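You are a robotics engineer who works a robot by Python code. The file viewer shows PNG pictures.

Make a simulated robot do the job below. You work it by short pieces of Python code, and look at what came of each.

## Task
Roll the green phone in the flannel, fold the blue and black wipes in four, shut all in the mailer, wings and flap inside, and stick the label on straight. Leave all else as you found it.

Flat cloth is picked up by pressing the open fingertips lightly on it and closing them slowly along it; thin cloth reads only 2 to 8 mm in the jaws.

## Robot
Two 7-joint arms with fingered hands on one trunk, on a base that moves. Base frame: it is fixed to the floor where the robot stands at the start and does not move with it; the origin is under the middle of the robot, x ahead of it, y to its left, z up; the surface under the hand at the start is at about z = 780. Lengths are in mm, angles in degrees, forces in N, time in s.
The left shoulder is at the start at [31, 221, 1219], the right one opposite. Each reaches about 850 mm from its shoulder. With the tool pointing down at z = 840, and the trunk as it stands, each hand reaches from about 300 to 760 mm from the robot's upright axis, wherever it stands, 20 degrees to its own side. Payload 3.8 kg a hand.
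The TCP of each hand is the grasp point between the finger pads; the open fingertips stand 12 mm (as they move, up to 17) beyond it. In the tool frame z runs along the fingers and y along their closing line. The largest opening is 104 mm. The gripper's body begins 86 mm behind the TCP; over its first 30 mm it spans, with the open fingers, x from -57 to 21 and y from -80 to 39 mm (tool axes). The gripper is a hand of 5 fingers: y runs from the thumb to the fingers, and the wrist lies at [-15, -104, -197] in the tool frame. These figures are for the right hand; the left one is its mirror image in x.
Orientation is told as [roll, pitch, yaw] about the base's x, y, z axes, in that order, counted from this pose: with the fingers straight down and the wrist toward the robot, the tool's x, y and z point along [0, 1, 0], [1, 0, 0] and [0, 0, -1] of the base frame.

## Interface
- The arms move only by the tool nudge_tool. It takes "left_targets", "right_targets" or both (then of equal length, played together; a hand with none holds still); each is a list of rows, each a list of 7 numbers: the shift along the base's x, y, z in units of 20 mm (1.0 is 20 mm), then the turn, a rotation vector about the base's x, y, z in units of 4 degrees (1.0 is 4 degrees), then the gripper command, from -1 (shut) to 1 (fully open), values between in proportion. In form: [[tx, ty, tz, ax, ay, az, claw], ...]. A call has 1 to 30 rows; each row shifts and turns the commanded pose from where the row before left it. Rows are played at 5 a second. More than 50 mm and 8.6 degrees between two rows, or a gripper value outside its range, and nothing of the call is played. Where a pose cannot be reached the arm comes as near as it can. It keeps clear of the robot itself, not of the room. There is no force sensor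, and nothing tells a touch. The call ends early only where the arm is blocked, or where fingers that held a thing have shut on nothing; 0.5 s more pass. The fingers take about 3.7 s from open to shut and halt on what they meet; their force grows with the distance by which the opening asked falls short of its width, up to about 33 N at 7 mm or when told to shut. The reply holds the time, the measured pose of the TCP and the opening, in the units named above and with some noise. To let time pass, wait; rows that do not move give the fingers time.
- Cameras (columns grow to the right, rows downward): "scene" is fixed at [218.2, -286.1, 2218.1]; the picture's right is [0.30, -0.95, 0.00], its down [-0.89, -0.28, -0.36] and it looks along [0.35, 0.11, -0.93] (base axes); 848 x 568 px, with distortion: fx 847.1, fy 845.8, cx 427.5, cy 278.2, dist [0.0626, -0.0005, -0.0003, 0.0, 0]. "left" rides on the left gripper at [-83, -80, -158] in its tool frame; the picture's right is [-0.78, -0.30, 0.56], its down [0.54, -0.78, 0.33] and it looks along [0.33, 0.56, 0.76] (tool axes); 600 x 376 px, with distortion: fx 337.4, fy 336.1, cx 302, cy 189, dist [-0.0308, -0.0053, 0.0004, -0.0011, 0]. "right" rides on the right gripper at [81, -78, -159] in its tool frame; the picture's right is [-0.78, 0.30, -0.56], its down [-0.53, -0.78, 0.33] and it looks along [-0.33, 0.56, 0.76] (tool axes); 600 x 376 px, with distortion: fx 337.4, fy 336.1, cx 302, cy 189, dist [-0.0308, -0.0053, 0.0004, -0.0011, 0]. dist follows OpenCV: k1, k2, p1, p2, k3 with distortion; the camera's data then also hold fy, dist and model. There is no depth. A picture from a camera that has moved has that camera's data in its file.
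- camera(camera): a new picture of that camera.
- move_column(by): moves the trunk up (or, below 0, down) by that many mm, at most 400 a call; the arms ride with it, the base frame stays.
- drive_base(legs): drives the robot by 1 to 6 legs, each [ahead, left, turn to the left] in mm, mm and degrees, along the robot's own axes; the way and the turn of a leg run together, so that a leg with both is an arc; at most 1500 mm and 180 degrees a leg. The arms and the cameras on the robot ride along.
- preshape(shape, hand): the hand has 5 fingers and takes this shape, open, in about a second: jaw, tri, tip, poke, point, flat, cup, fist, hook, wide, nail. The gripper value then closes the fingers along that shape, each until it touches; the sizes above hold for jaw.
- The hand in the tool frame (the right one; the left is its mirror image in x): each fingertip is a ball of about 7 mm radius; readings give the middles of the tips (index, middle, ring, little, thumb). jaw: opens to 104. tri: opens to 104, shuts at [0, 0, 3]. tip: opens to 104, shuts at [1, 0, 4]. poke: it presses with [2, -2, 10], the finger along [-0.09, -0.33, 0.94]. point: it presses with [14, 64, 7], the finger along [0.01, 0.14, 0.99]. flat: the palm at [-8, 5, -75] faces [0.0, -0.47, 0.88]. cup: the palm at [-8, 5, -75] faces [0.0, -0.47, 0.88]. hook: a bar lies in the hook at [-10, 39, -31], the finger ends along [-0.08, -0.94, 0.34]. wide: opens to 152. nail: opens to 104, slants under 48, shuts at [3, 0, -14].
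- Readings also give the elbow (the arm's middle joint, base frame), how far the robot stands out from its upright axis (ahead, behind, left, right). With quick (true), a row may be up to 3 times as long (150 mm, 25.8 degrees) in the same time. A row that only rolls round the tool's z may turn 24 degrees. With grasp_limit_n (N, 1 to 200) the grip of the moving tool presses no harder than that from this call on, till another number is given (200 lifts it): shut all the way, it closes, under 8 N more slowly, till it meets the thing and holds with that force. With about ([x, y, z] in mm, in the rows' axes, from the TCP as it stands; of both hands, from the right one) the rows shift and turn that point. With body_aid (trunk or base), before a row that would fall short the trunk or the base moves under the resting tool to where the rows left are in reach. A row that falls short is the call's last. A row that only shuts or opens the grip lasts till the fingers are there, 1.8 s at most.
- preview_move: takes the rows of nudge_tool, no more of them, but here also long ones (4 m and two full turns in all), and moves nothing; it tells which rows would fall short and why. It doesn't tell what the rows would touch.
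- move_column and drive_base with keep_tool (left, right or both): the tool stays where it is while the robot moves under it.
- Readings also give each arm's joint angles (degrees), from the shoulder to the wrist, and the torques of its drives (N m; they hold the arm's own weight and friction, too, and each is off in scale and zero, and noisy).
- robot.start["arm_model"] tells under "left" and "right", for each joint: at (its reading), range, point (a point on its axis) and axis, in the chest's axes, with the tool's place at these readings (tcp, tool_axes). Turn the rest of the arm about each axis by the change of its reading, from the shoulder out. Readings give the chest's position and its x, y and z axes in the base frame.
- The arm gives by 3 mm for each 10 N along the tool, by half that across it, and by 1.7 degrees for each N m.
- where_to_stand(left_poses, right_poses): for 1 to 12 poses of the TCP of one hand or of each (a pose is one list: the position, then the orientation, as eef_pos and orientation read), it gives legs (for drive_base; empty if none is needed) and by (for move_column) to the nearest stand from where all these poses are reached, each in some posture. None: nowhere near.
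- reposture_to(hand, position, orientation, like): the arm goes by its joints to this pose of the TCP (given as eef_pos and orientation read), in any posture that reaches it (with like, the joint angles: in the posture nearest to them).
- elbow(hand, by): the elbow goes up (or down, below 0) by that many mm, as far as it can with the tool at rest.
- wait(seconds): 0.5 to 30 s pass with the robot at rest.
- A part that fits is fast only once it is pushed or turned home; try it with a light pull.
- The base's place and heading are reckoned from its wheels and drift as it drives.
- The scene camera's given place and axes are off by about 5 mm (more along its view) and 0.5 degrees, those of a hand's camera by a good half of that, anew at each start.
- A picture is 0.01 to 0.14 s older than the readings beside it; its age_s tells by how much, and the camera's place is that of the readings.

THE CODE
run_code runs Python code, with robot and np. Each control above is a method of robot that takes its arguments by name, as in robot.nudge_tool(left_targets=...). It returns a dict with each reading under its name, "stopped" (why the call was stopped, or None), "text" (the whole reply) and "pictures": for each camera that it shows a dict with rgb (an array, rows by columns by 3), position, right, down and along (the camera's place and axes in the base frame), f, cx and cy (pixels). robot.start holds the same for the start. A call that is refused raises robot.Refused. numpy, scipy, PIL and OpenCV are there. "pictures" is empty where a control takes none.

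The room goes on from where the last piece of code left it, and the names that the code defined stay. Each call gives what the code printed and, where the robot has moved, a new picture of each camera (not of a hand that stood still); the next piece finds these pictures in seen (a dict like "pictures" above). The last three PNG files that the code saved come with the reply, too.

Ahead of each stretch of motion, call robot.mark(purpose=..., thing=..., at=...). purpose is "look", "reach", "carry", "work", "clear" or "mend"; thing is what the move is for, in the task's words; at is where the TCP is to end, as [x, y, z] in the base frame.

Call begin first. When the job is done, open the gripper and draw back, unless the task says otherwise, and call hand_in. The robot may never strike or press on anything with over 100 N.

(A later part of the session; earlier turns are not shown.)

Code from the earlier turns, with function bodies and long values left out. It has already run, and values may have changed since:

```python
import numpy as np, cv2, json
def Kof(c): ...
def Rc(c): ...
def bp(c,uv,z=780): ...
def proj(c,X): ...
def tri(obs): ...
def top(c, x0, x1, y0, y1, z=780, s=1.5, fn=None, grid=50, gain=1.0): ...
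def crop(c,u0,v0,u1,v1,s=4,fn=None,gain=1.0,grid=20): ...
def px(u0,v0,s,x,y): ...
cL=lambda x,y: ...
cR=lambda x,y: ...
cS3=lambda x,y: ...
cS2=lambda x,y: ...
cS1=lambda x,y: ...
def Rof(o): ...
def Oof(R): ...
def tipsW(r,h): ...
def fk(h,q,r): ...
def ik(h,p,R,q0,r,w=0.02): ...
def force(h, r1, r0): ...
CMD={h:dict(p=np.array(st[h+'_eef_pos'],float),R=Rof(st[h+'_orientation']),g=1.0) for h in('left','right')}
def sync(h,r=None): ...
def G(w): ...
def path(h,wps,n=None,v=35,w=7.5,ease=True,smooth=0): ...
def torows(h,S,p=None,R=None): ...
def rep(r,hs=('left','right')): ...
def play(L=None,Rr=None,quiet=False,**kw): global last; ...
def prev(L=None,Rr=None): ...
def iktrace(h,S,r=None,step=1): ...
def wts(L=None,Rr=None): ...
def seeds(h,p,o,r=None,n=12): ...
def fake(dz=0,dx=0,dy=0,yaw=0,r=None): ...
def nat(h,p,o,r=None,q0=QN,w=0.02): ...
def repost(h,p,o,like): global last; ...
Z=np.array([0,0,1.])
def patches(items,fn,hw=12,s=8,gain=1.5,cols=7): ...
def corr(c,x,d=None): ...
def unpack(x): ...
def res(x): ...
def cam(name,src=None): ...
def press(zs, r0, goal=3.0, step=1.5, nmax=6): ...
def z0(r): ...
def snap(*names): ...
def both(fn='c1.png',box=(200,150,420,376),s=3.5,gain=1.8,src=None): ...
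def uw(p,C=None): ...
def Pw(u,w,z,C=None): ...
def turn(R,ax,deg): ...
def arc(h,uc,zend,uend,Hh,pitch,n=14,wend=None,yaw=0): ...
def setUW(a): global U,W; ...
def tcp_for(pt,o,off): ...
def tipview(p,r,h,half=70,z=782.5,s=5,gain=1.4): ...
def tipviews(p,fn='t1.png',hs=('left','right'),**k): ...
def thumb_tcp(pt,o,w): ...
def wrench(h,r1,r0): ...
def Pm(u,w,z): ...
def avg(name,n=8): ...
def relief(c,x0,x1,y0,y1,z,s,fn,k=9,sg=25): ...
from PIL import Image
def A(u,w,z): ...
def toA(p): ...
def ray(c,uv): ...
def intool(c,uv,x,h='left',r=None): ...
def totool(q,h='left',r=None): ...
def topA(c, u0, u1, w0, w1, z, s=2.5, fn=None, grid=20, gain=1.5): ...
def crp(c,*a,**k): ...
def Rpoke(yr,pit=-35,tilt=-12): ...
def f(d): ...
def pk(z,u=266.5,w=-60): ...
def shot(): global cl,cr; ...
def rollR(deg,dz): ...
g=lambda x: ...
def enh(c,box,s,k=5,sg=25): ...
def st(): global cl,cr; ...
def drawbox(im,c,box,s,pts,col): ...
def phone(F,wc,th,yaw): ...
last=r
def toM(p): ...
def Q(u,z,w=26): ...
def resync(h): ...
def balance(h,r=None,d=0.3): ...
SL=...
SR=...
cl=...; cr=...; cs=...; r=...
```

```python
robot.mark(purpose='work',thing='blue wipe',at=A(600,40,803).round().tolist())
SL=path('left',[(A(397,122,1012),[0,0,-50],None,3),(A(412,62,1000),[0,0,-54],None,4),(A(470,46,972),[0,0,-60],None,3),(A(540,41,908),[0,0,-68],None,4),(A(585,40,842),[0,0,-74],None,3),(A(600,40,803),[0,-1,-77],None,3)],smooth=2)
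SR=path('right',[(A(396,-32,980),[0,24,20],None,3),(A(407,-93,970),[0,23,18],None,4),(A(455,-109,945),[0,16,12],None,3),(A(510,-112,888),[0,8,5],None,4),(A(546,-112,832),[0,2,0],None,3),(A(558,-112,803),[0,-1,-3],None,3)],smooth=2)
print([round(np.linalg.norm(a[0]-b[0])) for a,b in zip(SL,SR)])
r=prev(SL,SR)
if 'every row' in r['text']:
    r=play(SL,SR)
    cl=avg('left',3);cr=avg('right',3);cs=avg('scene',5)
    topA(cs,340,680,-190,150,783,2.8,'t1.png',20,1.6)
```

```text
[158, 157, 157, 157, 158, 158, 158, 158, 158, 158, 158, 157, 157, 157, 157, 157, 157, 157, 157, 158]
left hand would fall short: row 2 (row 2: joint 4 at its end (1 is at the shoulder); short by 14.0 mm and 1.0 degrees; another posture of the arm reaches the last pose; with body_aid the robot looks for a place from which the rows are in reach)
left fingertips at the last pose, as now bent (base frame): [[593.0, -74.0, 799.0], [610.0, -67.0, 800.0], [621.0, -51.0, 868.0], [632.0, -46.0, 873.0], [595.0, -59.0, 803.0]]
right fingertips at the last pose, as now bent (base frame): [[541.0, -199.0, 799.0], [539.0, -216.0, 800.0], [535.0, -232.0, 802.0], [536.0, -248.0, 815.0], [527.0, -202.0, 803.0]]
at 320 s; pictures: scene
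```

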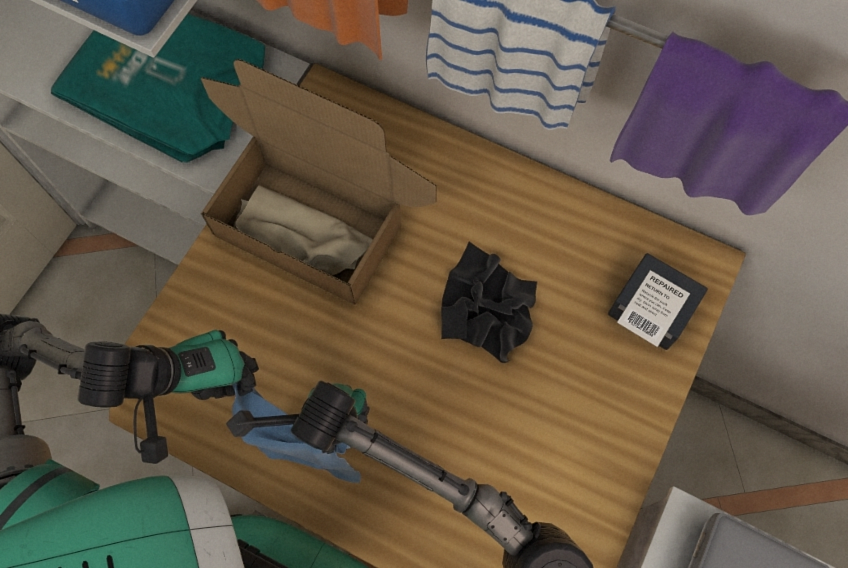

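```python
SL=path('left',[(A(410,118,1012),[0,4,-56],None,3),(A(420,60,1000),[0,3,-57],None,4),(A(472,46,972),[0,0,-60],None,3),(A(540,41,908),[0,0,-68],None,4),(A(585,40,842),[0,0,-74],None,3),(A(600,40,803),[0,-1,-77],None,3)],smooth=2)
SR=path('right',[(A(406,-36,980),[0,23,20],None,3),(A(413,-95,970),[0,22,18],None,4),(A(457,-109,945),[0,16,12],None,3),(A(510,-112,888),[0,8,5],None,4),(A(546,-112,832),[0,2,0],None,3),(A(558,-112,803),[0,-1,-3],None,3)],smooth=2)
r=prev(SL,SR)
if 'every row' in r['text']:
    r=play(SL,SR)
    cl=avg('left',3);cr=avg('right',3);cs=avg('scene',5)
    topA(cs,340,680,-190,150,783,2.8,'t1.png',20,1.6)
```

```text
every row is in reach
left fingertips at the last pose, as now bent (base frame): [[593.0, -75.0, 799.0], [609.0, -68.0, 800.0], [621.0, -51.0, 868.0], [632.0, -46.0, 873.0], [595.0, -60.0, 803.0]]
right fingertips at the last pose, as now bent (base frame): [[541.0, -199.0, 799.0], [539.0, -216.0, 800.0], [535.0, -233.0, 802.0], [536.0, -248.0, 815.0], [527.0, -202.0, 803.0]]
left [597.8, -61.7, 802.7] [0.2, -1.1, -77.2] w 6.7 err [-0.4 -0.  -0.3] q [61, 28, -55, 89, 69, -66, -23]
right [531.6, -203.9, 802.7] [0.4, -1.1, -2.8] w 6.7 err [ 0.4  0.5 -0.3] q [76, 57, -84, 121, 37, -66, 67]
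at 324 s; pictures: scene, right, left, t1.png
```

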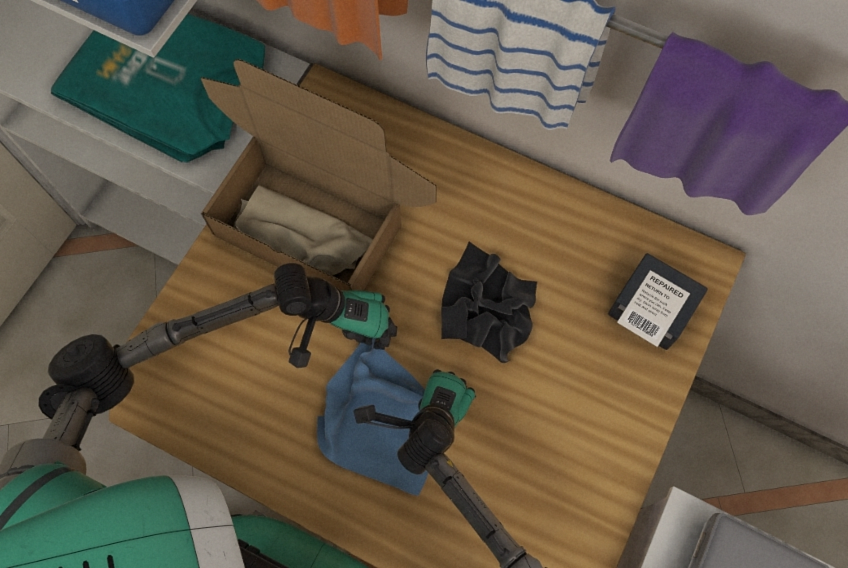

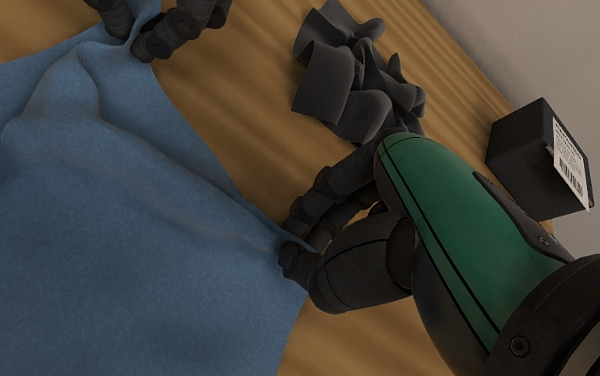

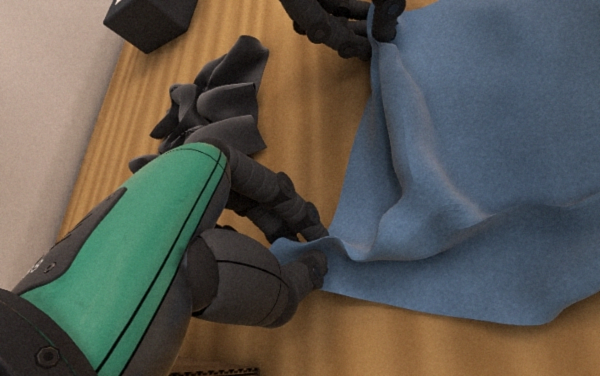

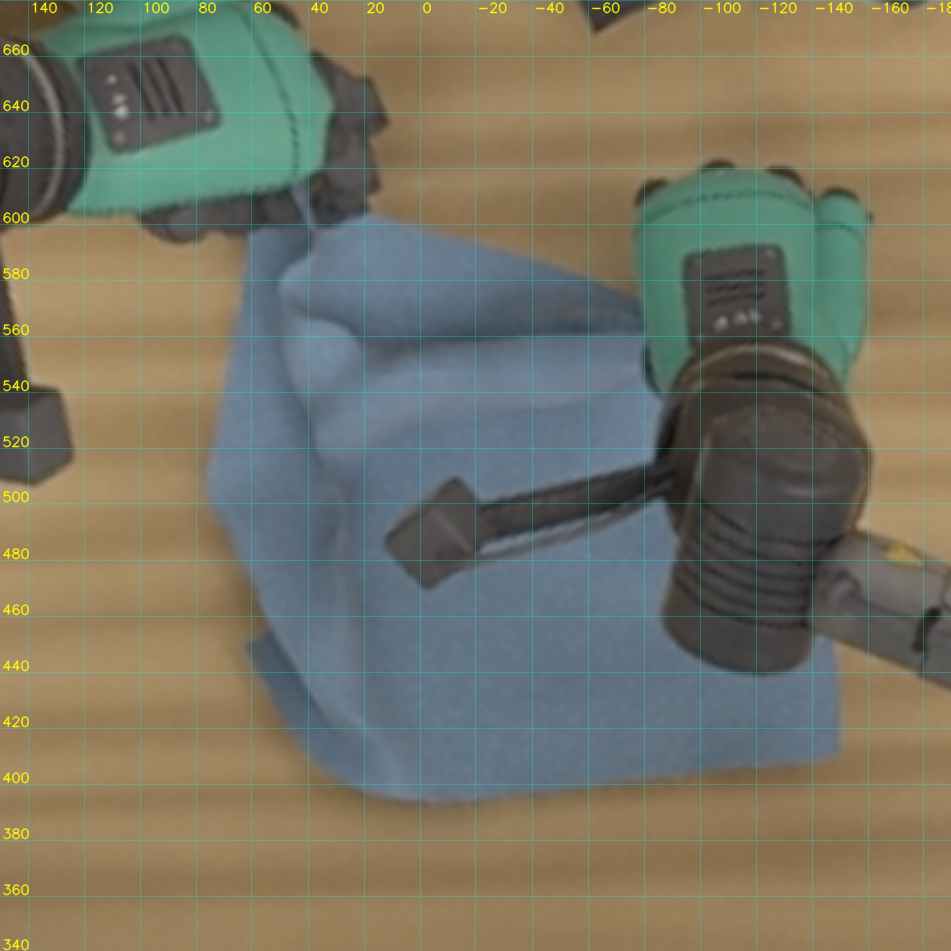

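```python
r0=last;r0['left_z0']=CMD['left']['p'][2]
r=play(path('left',[(A(600,40,795),[0,-1.5,-72],None,2)]),quiet=True);r0=r;r0['left_z0']=795
r=press({'left':789},r0,goal=3,step=1.5,nmax=3);zc=CMD['left']['p'][2]
r=play(path('left',[(A(587,61,zc+.5),[0,-1.5,-68],G(54),10)]))
a=avg('left',2)
robot.mark(purpose='reach',thing='blue wipe',at=A(445,60,790).round().tolist())
r=play(path('left',[(A(585,63,815),None,None,2),(A(510,50,840),[0,-6,-66],G(45),4),(A(462,36,830),[0,-12,-66],G(40),3)],smooth=1))
cl=avg('left',5);cs=avg('scene',4)
crp(a,200,100,600,376,2.4,'c1.png',1.9);crp(cl,200,40,600,376,2.6,'c2.png',1.9)
topA(cl,370,530,-30,120,783,5,'t1.png',10,1.8);print(toA(cl['position']),toA(tipsW(last,'left')[4]))
```

```text
left 789 e 0.2 F [-1.8  2.2  3. ]
left 787.5 e 1.5 F [-2.2  2.8  7.2]
left [589.1, -40.2, 790.0] [0.2, -1.5, -68.2] w 57.1 err [ 0.2 -1.4  2. ] q [57, 34, -55, 97, 62, -62, -12]
left [461.1, -42.2, 830.2] [-0.2, -11.9, -65.8] w 40.8 err [-0.4  0.2  0.2] q [42, 47, -52, 131, 48, -56, 10]
[335.5  78.2 971.8] [446.8  57.4 822.4]
at 331 s; pictures: scene, left, c1.png, c2.png, t1.png
```

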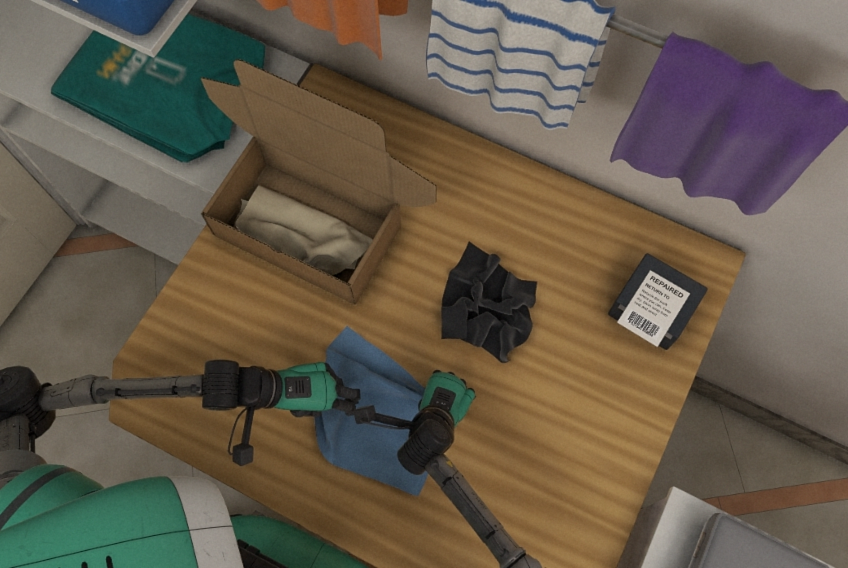

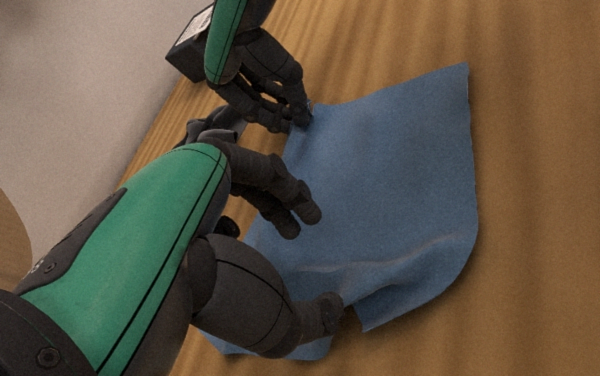

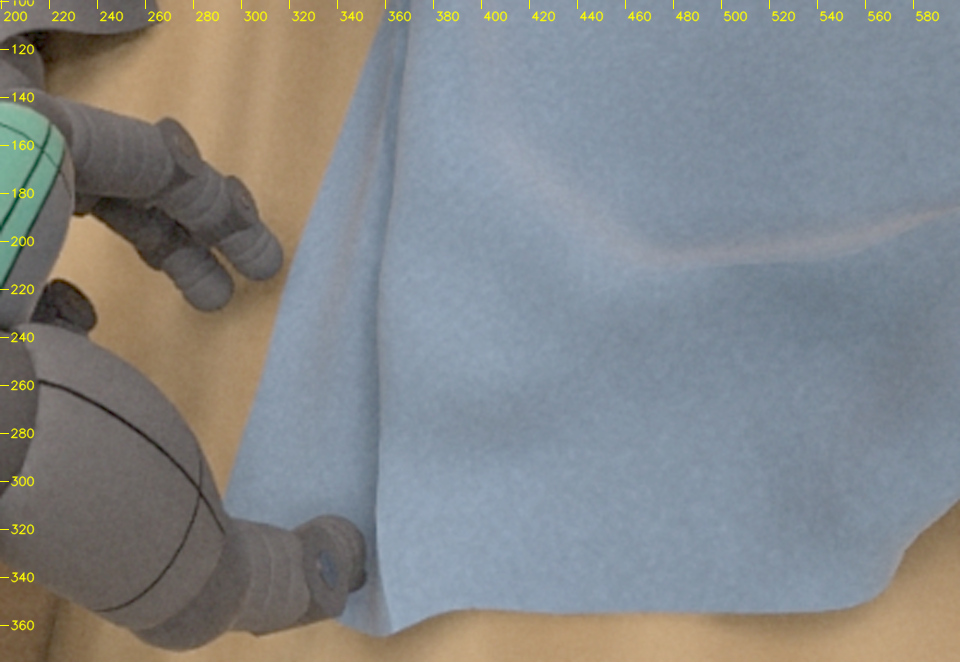

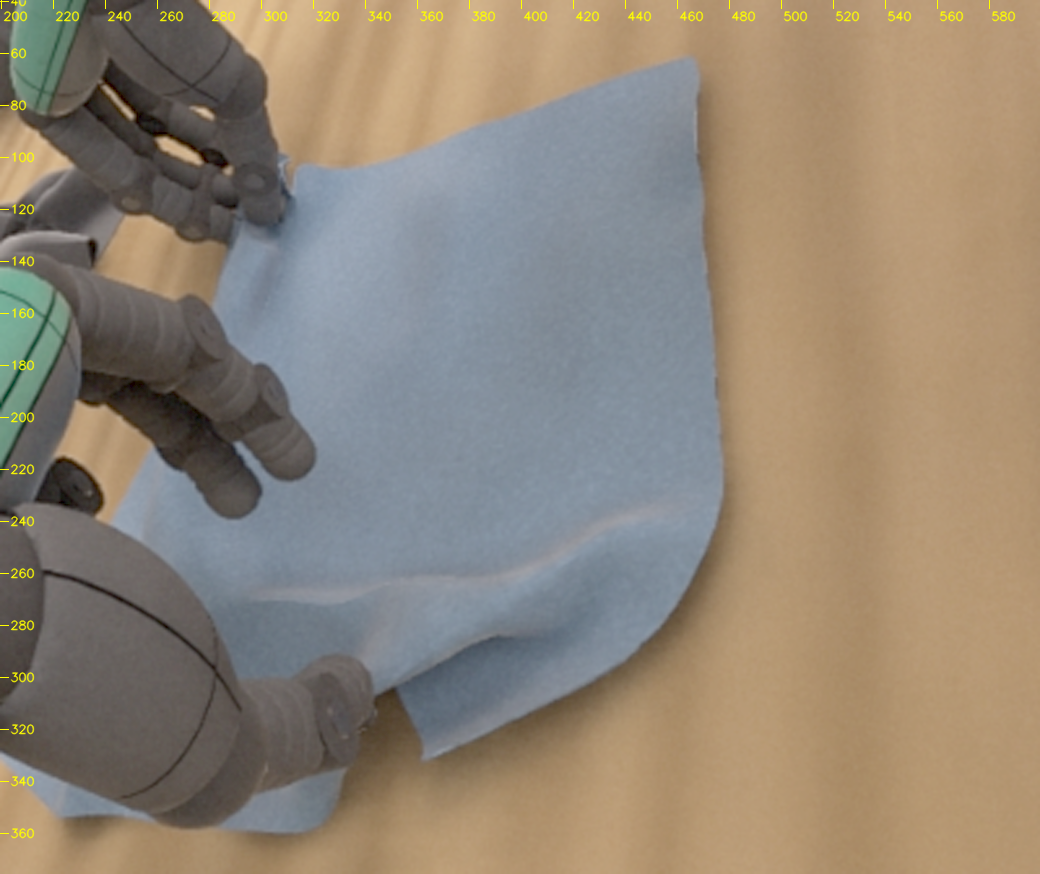

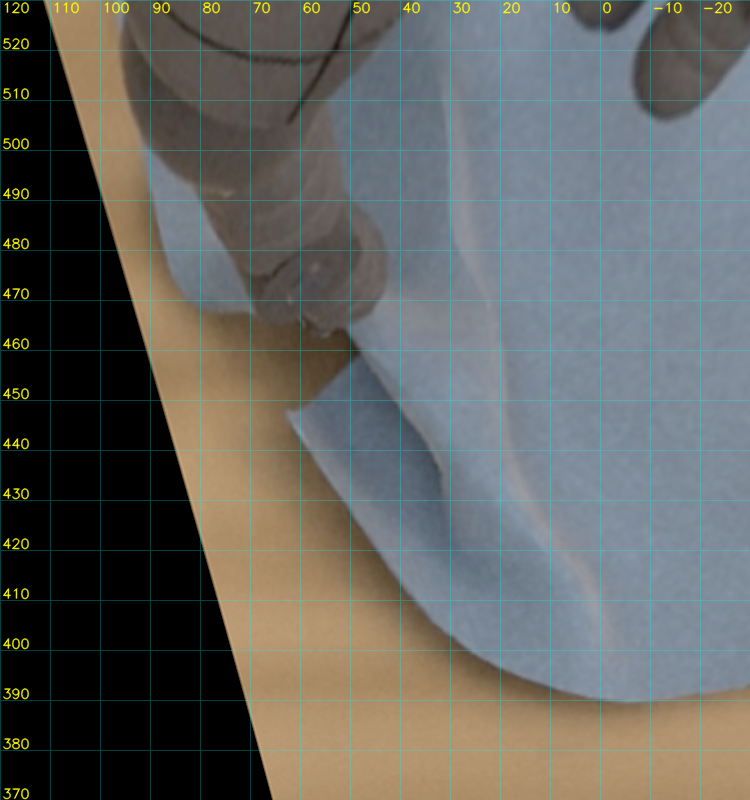

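```python
oT=[0,-20,-66]
def th(h,pt,o):
    return tcp_for(pt,o,last[h+'_fingertips'][4])
robot.mark(purpose='work',thing='blue wipe',at=A(385,84,790).round().tolist())
r0=play(path('left',[(th('left',A(442,51,805),oT),oT,None,2),(th('left',A(442,51,794),oT),None,None,2)]),quiet=True);zz=CMD['left']['p'][2];r0['left_z0']=zz
r=press({'left':zz-7.5},r0,goal=2.5,step=1.5,nmax=3);dz=CMD['left']['p'][2]-zz
print(toA(tipsW(last,'left')[4]))
zt=794+dz
SL=path('left',[(th('left',A(426,70,zt),oT),None,None,3),(th('left',A(402,82,zt),oT),None,None,3),(th('left',A(384,85,zt),oT),None,None,2)],smooth=1)
r=prev(SL);r=play(SL);print(force('left',r,r0))
cl=avg('left',3);cs=avg('scene',4)
topA(cs,340,680,-190,150,783,2.8,'t1.png',20,1.6);crp(cl,170,0,600,376,2.4,'c1.png',1.9)
```

```text
left 797.8958368976006 e 3.1 F [-1.   1.   5.3]
[442.5  50.9 788. ]
every row is in reach
left fingertips at the last pose, as now bent (base frame): [[405.0, -31.0, 805.0], [421.0, -23.0, 805.0], [415.0, 31.0, 848.0], [423.0, 38.0, 855.0], [392.0, 20.0, 787.0]]
left [403.0, -3.1, 801.5] [0.1, -20.1, -65.8] w 41.3 err [ 0.6 -0.4  2.5] q [21, 64, -48, 141, 35, -34, 14]
[ 8.57808157 -9.38921508  3.55678972]
at 335 s; pictures: scene, left, t1.png, c1.png
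```

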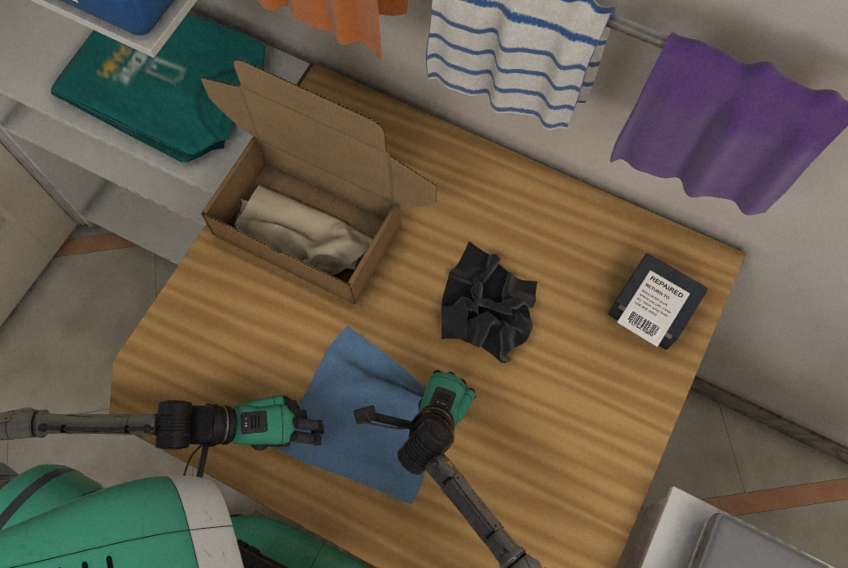

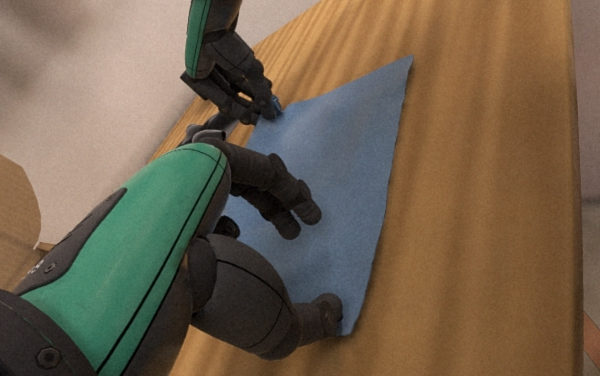

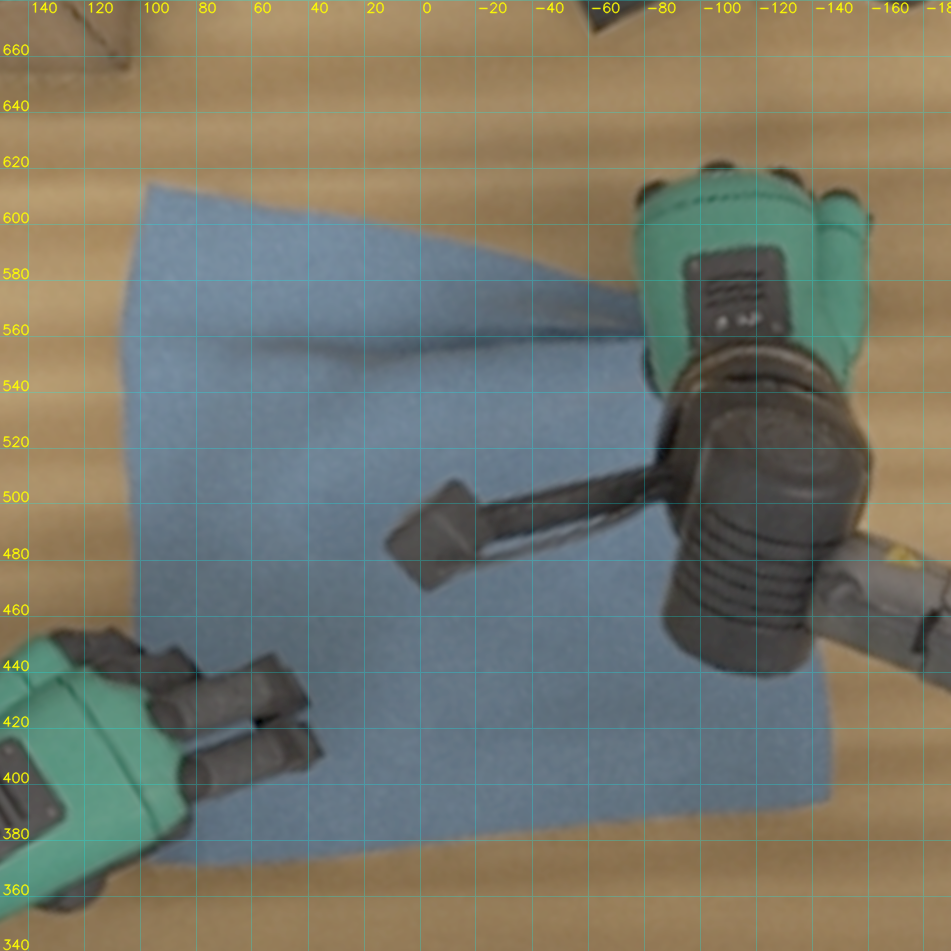

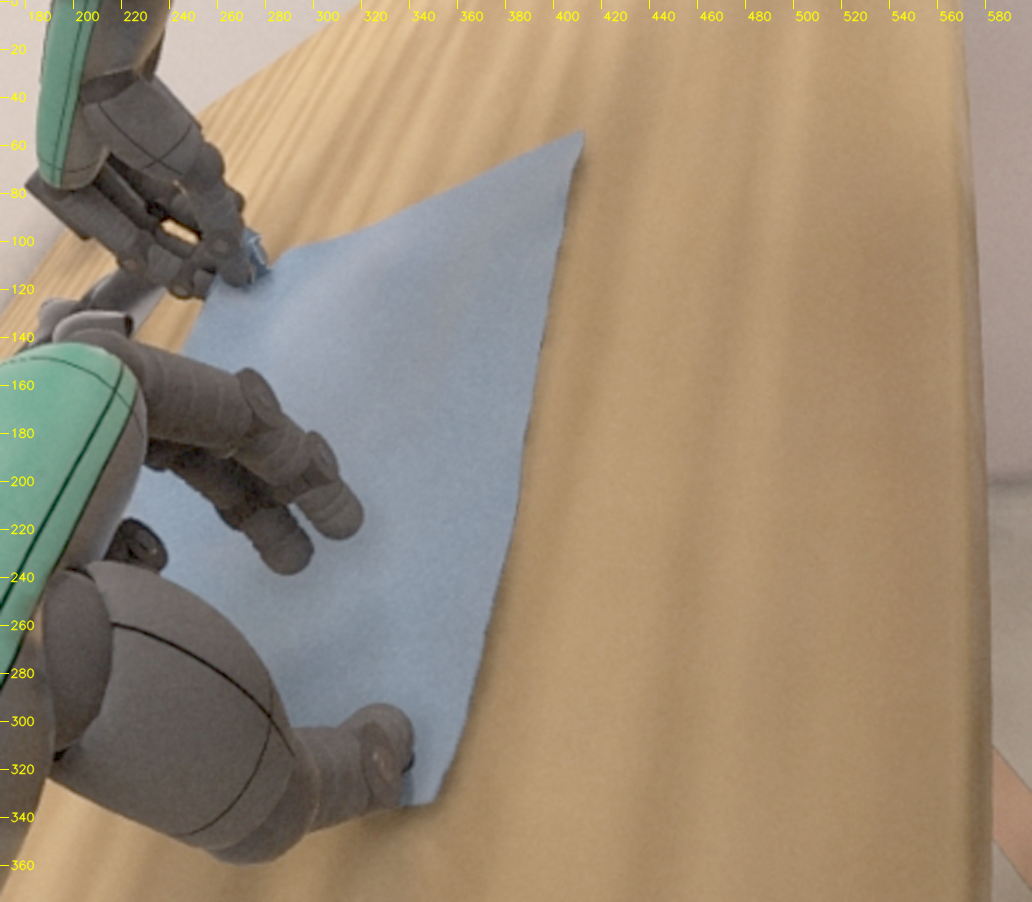

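```python
robot.mark(purpose='work',thing='blue wipe',at=A(605,-110,791).round().tolist())
r0=play(None,path('right',[(A(559,-112,797),[0,1,-3],None,2)]),quiet=True);r0['right_z0']=797
r=press({'right':790.5},r0,goal=2.5,step=1.5,nmax=3);zc=CMD['right']['p'][2]
r=play(None,path('right',[(A(575,-111,zc+1),[0,3,-3],G(28),6),(A(600,-109,zc+2),[0,4,-3],G(44),5)]))
print([toA(q) for q in tipsW(last,'right')],force('right',r,r0))
cr=avg('right',3);cs=avg('scene',4)
topA(cs,340,680,-190,150,783,2.8,'t1.png',20,1.6);crp(cr,0,0,450,376,2.2,'c2.png',2.1)
```

```text
right 790.5 e 2.0 F [-2.6 -1.2  5.1]
right [573.6, -208.0, 793.9] [0.0, 3.5, -2.8] w 46.1 err [0.5 0.5 1.4] q [78, 49, -82, 108, 45, -66, 59]
[array([631. , -98.9, 788.2]), array([ 632.2, -115.3,  787.4]), array([ 632.5, -133.2,  791.8]), array([ 637.1, -146. ,  804.5]), array([ 570.2, -111.6,  792.4])] [-2.38571456  0.22405114  2.46007487]
at 339 s; pictures: scene, right, t1.png, c2.png
```

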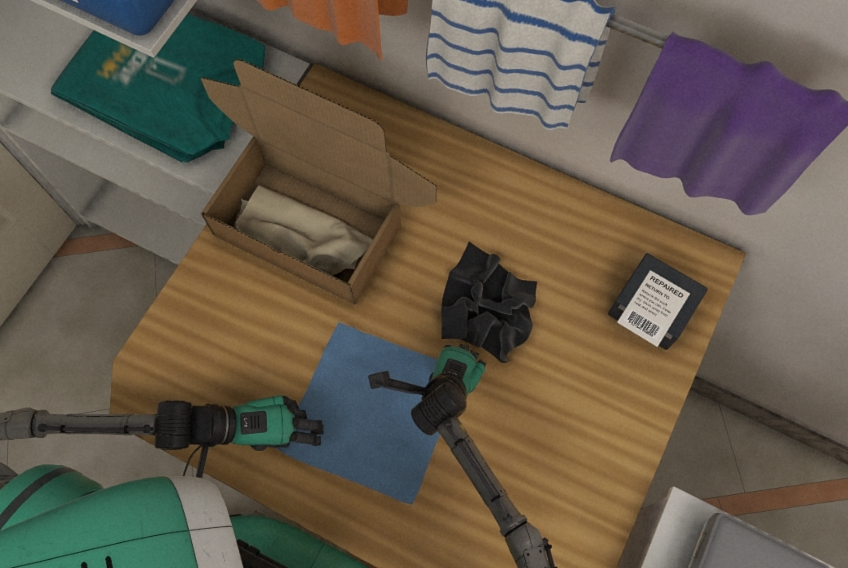

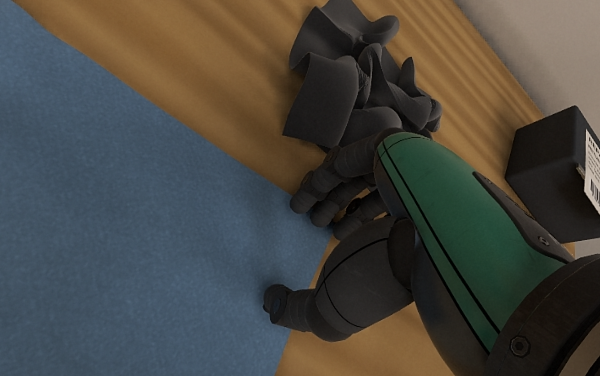

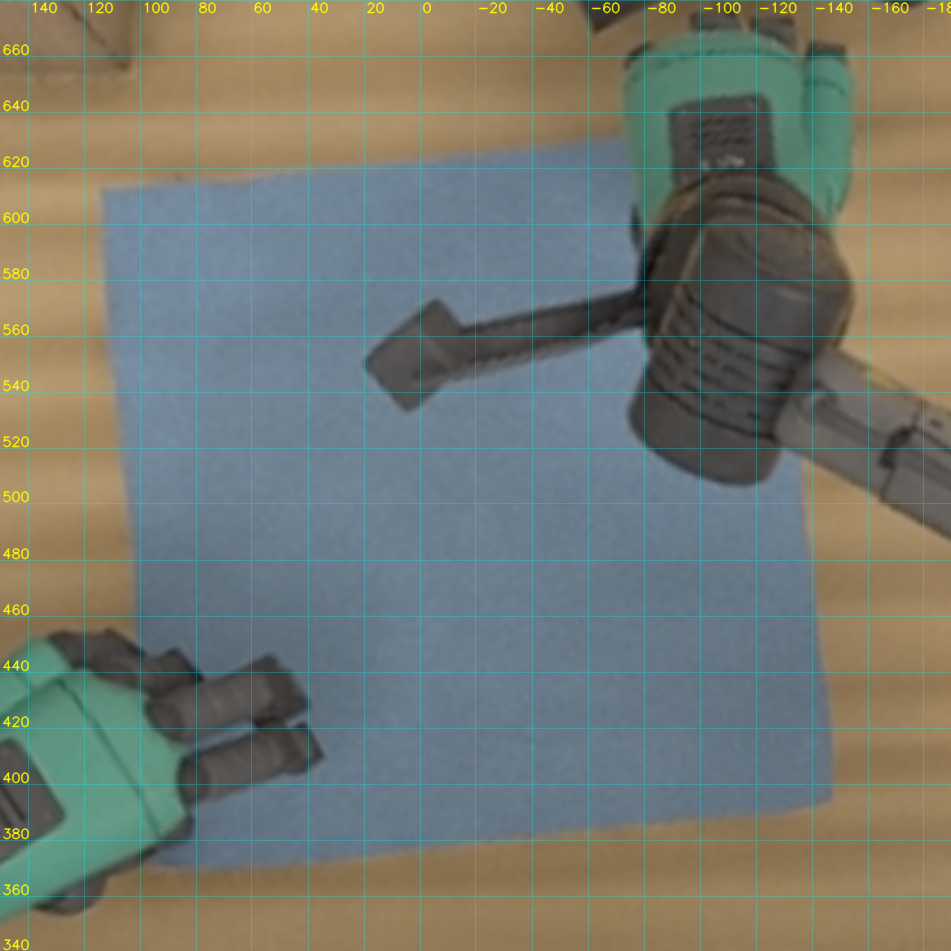

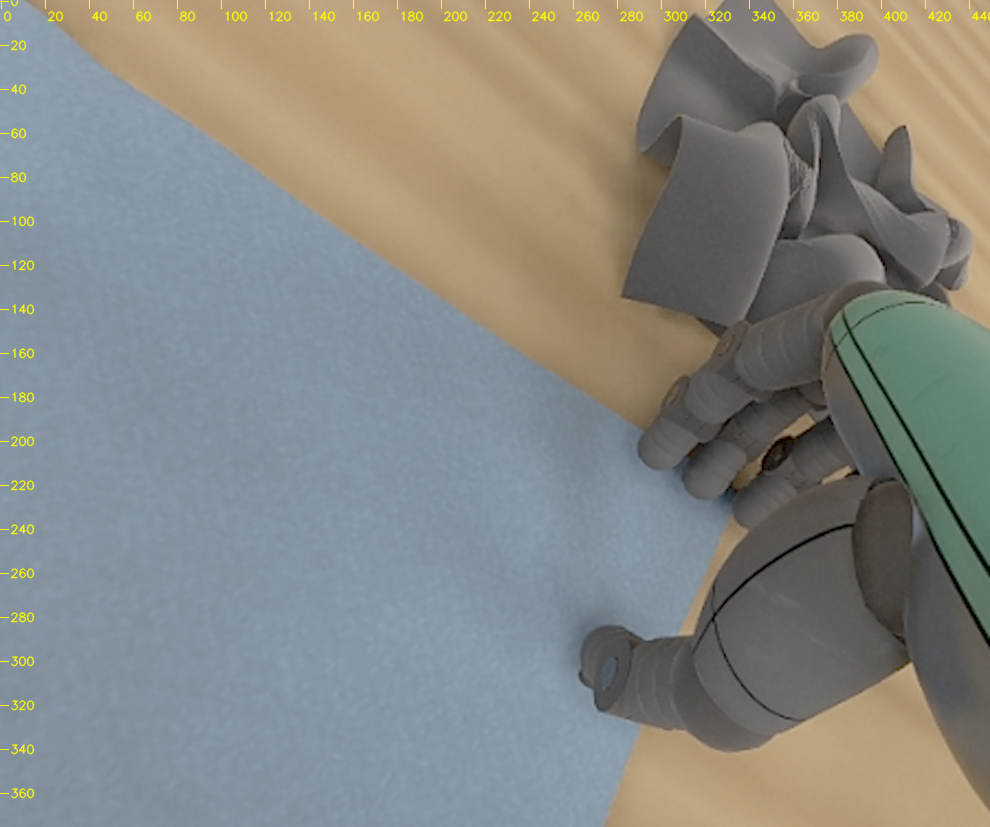

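```python
cW=np.array([502.8,-16.3]);aW=5.3
eu=np.array([np.cos(np.radians(aW)),np.sin(np.radians(aW))]);ew=np.array([-eu[1],eu[0]])
def Wp(a,b,z): q=cW+a*eu+b*ew;return A(q[0],q[1],z)
yW=-9.7+aW
robot.mark(purpose='reach',thing='blue wipe',at=Wp(0,103,790).round().tolist())
SL=path('left',[(CMD['left']['p']+[0,0,18],None,None,2),(Wp(-30,105,835),[0,-8,-30],G(52),5),(Wp(-1,104,825),[0,-1.3,yW-4],G(56),4)],smooth=1)
SR=path('right',[(CMD['right']['p']+[0,0,18],None,None,2),(Wp(25,-106,835),[0,0,0],G(52),5),(Wp(2,-104,825),[0,-1.4,yW+4],G(56),4)],smooth=1)
r=prev(SL,SR)
if 'every row' in r['text']:
    r=play(SL,SR)
    cl=avg('left',4);cr=avg('right',4);cs=avg('scene',3)
    Image.fromarray(np.hstack([topA(c,350,660,-170,140,782,2,None,20,1.9) for c in(cl,cr)])).save('t1.png')
    print(balance('left'),balance('right'),last['left_fingertips'],last['right_fingertips'])
```

```text
every row is in reach
left fingertips at the last pose, as now bent (base frame): [[525.0, -10.0, 822.0], [528.0, 8.0, 822.0], [495.0, 29.0, 880.0], [495.0, 40.0, 887.0], [472.0, 7.0, 822.0]]
right fingertips at the last pose, as now bent (base frame): [[519.0, -199.0, 822.0], [518.0, -216.0, 822.0], [516.0, -233.0, 826.0], [517.0, -247.0, 838.0], [457.0, -204.0, 821.0]]
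left [499.4, 2.3, 825.0] [0.0, -1.2, -8.6] w 54.4 err [-0.4 -0.7  0. ] q [36, 27, -47, 129, 8, -100, 54]
right [487.1, -204.7, 825.0] [0.1, -1.6, -0.2] w 54.7 err [ 0.2 -0.1  0. ] q [76, 64, -82, 132, 37, -68, 67]
-0.7831797199629957 -0.8530881298693003 [[-9.3, 33.8, 3.3], [8.7, 34.8, 3.9], [25.0, -7.0, -54.7], [35.8, -8.6, -62.0], [-0.1, -35.2, 3.1]] [[6.2, 35.4, 3.6], [-10.1, 34.8, 4.1], [-28.5, 34.5, -0.7], [-42.7, 38.0, -11.6], [-0.2, -37.1, 3.2]]
at 342 s; pictures: scene, right, left, t1.png
```

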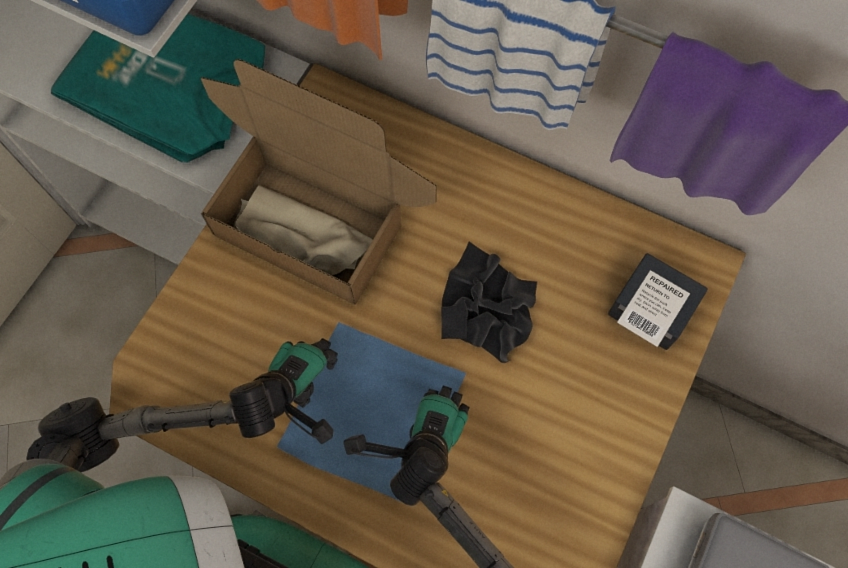

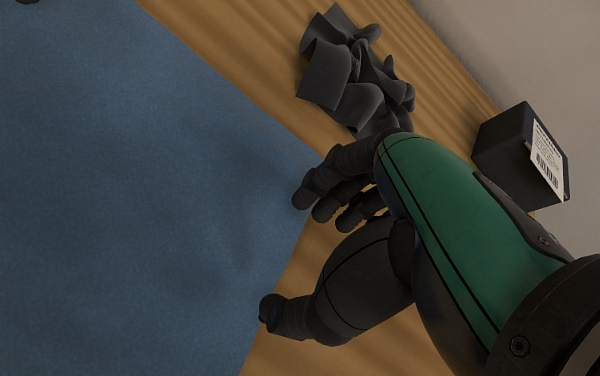

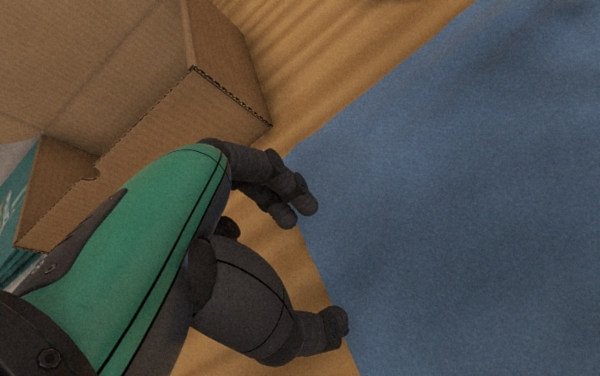

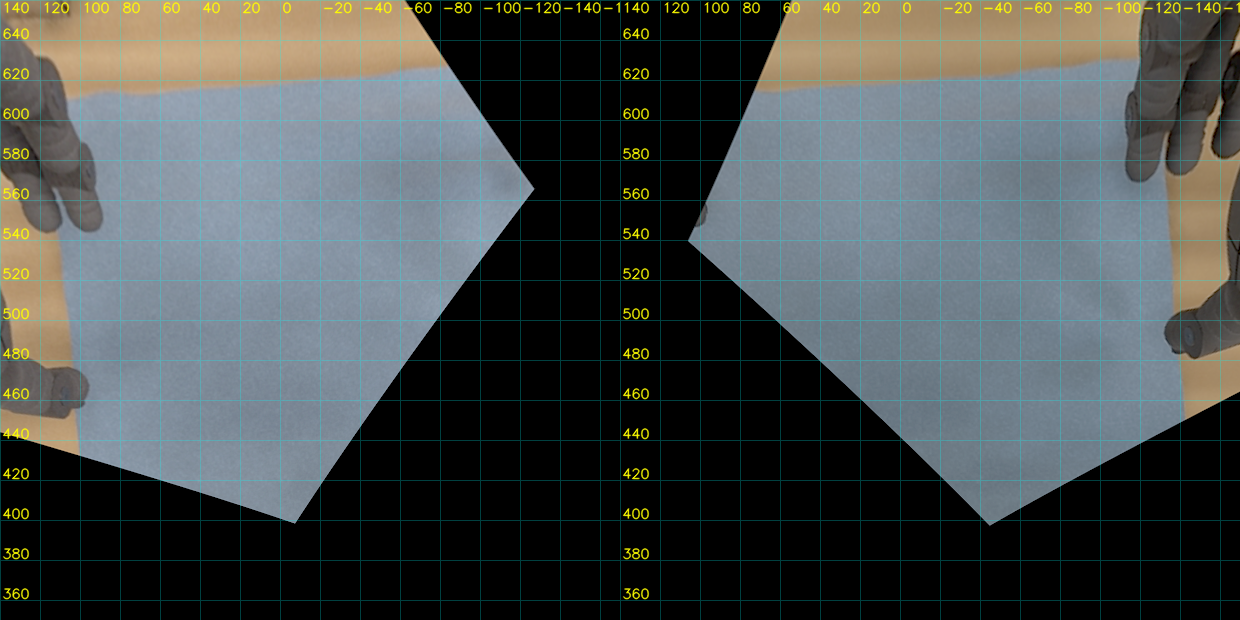

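```python
pl=Wp(-1.5,102.5,0);pr=Wp(-1.5,-102.5,0)
oL=[0,-1.1,yW-4];oR=[0,-1.2,yW+4]
r0=play(path('left',[(pl+Z*806,oL,None,2),(pl+Z*798,None,None,1)]),path('right',[(pr+Z*806,oR,None,2),(pr+Z*798,None,None,1)]),quiet=True)
r0['left_z0']=r0['right_z0']=798
r=press({'left':789.5,'right':789.5},r0,goal=6,step=1.3,nmax=3)
for h in('left','right'):print(h,[toA(q) for q in tipsW(last,h)[[0,1,4]]])
a=snap('left','right')
r=play(path('left',[(None,None,G(28),7)]),path('right',[(None,None,G(28),7)]),grasp_limit_n=30);b=snap('left','right')
for h in('left','right'):print(h,np.array(last[h+'_fingertips'])[[0,1,4]].tolist(),force(h,r,r0).round(1))
Image.fromarray(np.vstack([np.hstack([crp(x['left'],230,140,460,376,2.4,None,1.9),crp(x['right'],140,140,370,376,2.4,None,2.1)]) for x in(a,b)])).save('c1.png')
topA(avg('scene',3),340,680,-190,150,783,2.4,'t1.png',20,1.6)
```

```text
left 789.5 e 2.8 F [-0.2  0.8  6.3]
right 789.5 e 3.1 F [-3.8 -2.4  7.6]
left [array([525.8,  76.6, 789.9]), array([526.5,  94.6, 789.3]), array([457. ,  86.1, 788.5])]
right [array([ 545. , -106.2,  789.4]), array([ 547.1, -122.3,  788.9]), array([ 476. , -126. ,  788.6])]
left [499.4, 1.9, 791.9] [0.0, -1.5, -8.7] w 24.1 err [0.2 0.4 2.4] q [33, 29, -49, 127, 5, -95, 56]
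right [483.6, -202.5, 789.7] [0.0, -1.6, -0.2] w 21.9 err [0.1 0.4 0.2] q [74, 63, -86, 130, 31, -65, 70]
left [[-9.3, 21.3, 4.8], [8.9, 19.7, 4.5], [-0.8, -17.3, 2.4]] [1.1 0.4 5.7]
right [[5.9, 14.7, 2.4], [-12.1, 17.7, 3.1], [1.3, -7.2, -0.3]] [ 0.2 -0.9  2.2]
at 348 s; pictures: scene, right, left, c1.png, t1.png
```

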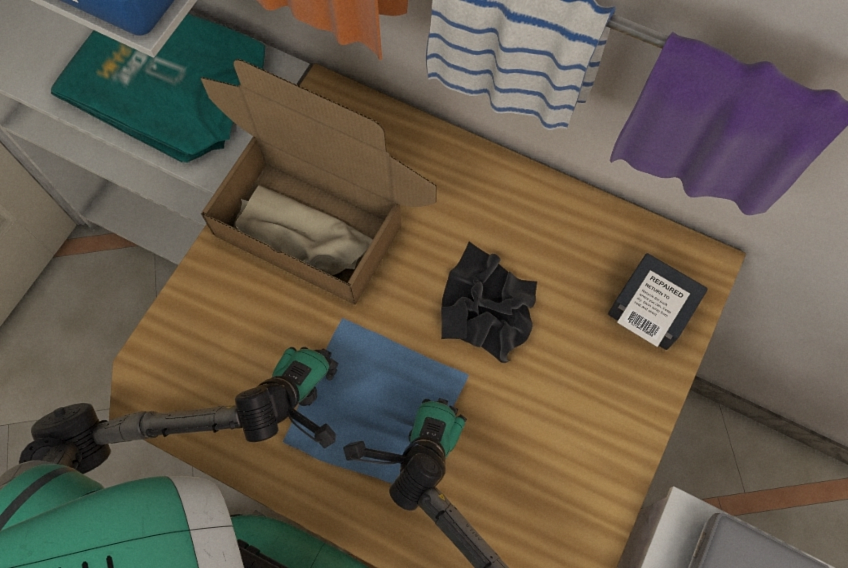

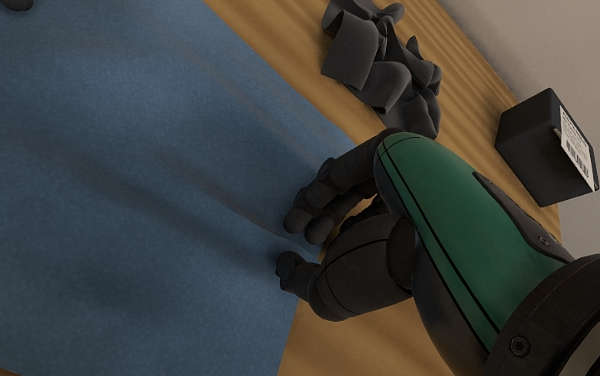

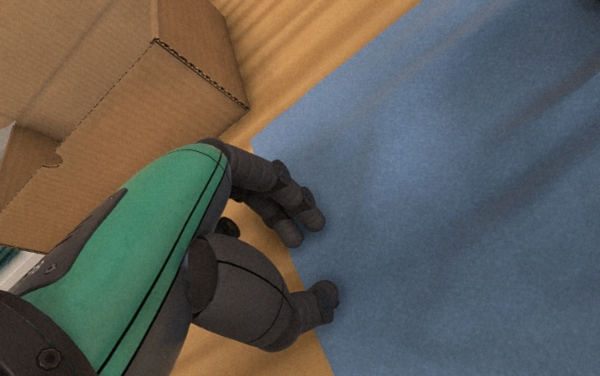

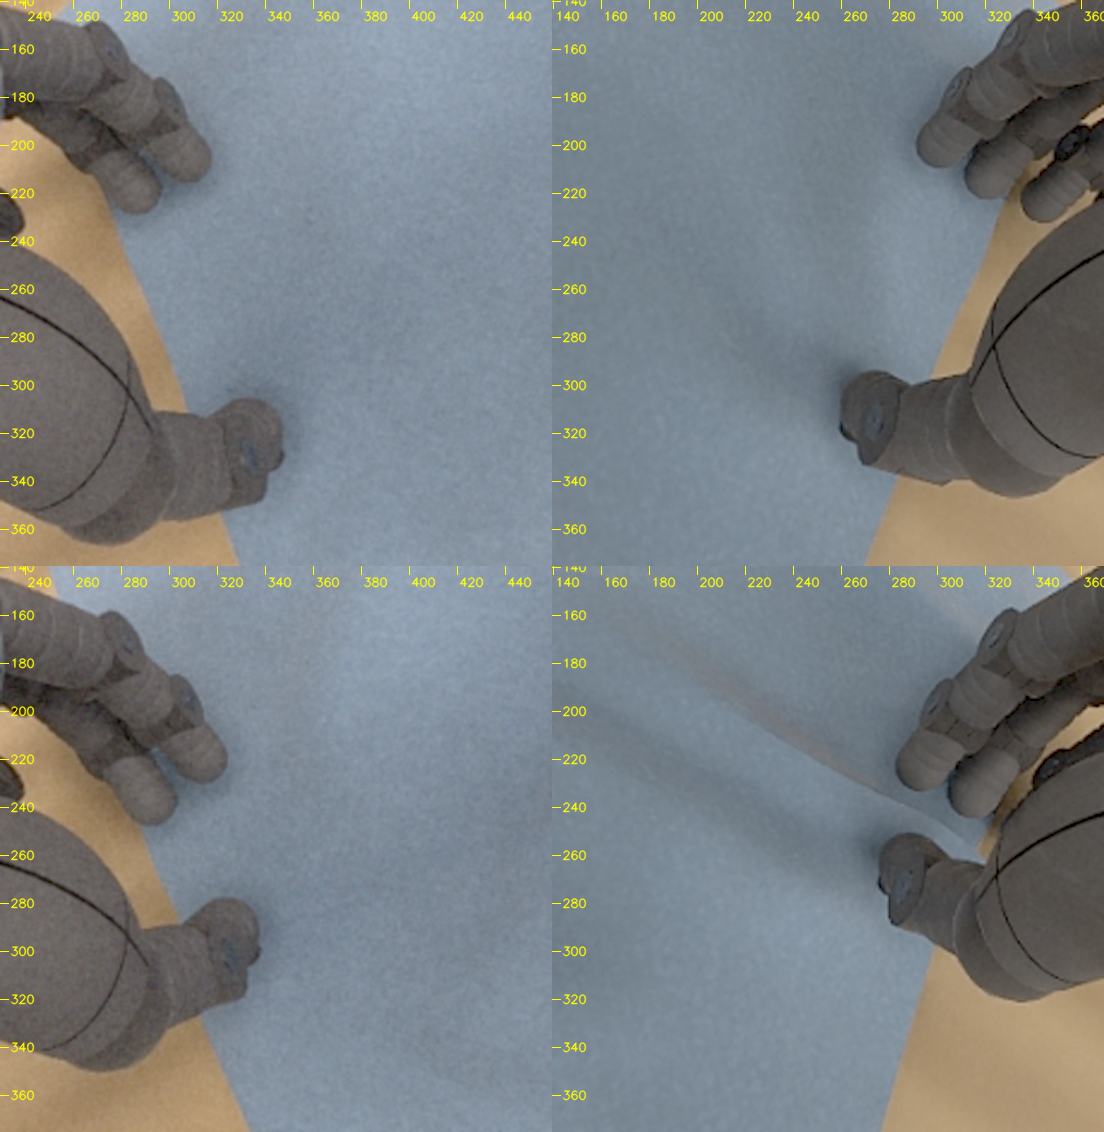

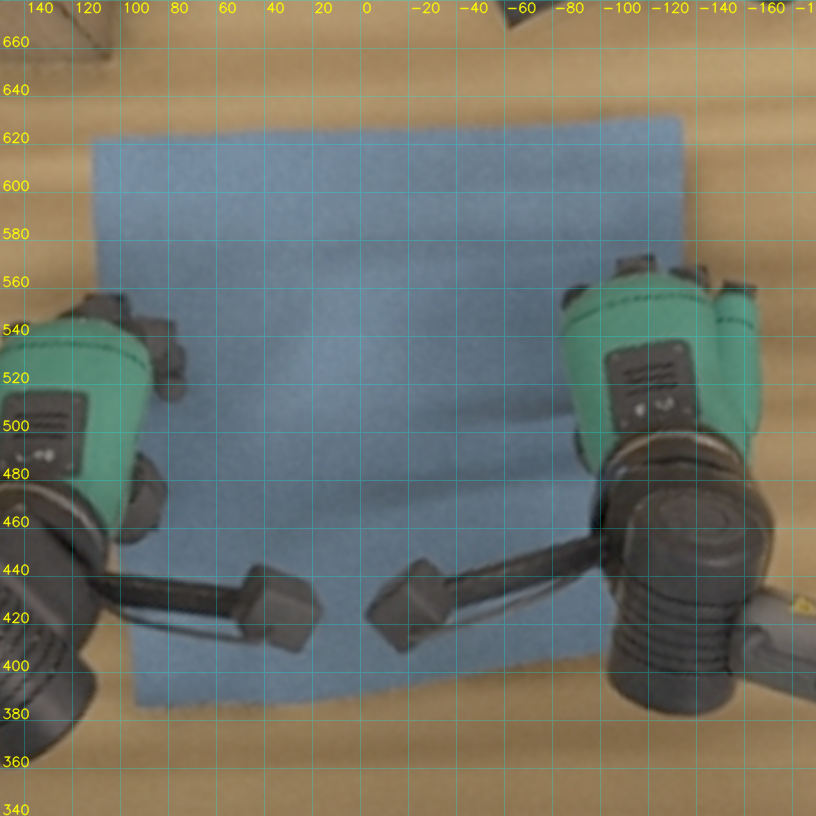

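```python
import inspect
cs=avg('scene',8);cl=avg('left',4);cr_=avg('right',4)
topA(cs,330,720,-220,200,783,2.5,'t1.png',20,1.3)
from PIL import Image
Image.fromarray(np.clip(np.vstack([cl['rgb'],cr_['rgb']])*1.2,0,255).astype(np.uint8)).resize((1050,1316)).save('h.png')
Image.fromarray(np.clip(cs['rgb'],0,255).astype(np.uint8)).resize((1272,852)).save('s.png')
```

```text
at 348 s; pictures: t1.png, h.png, s.png
```

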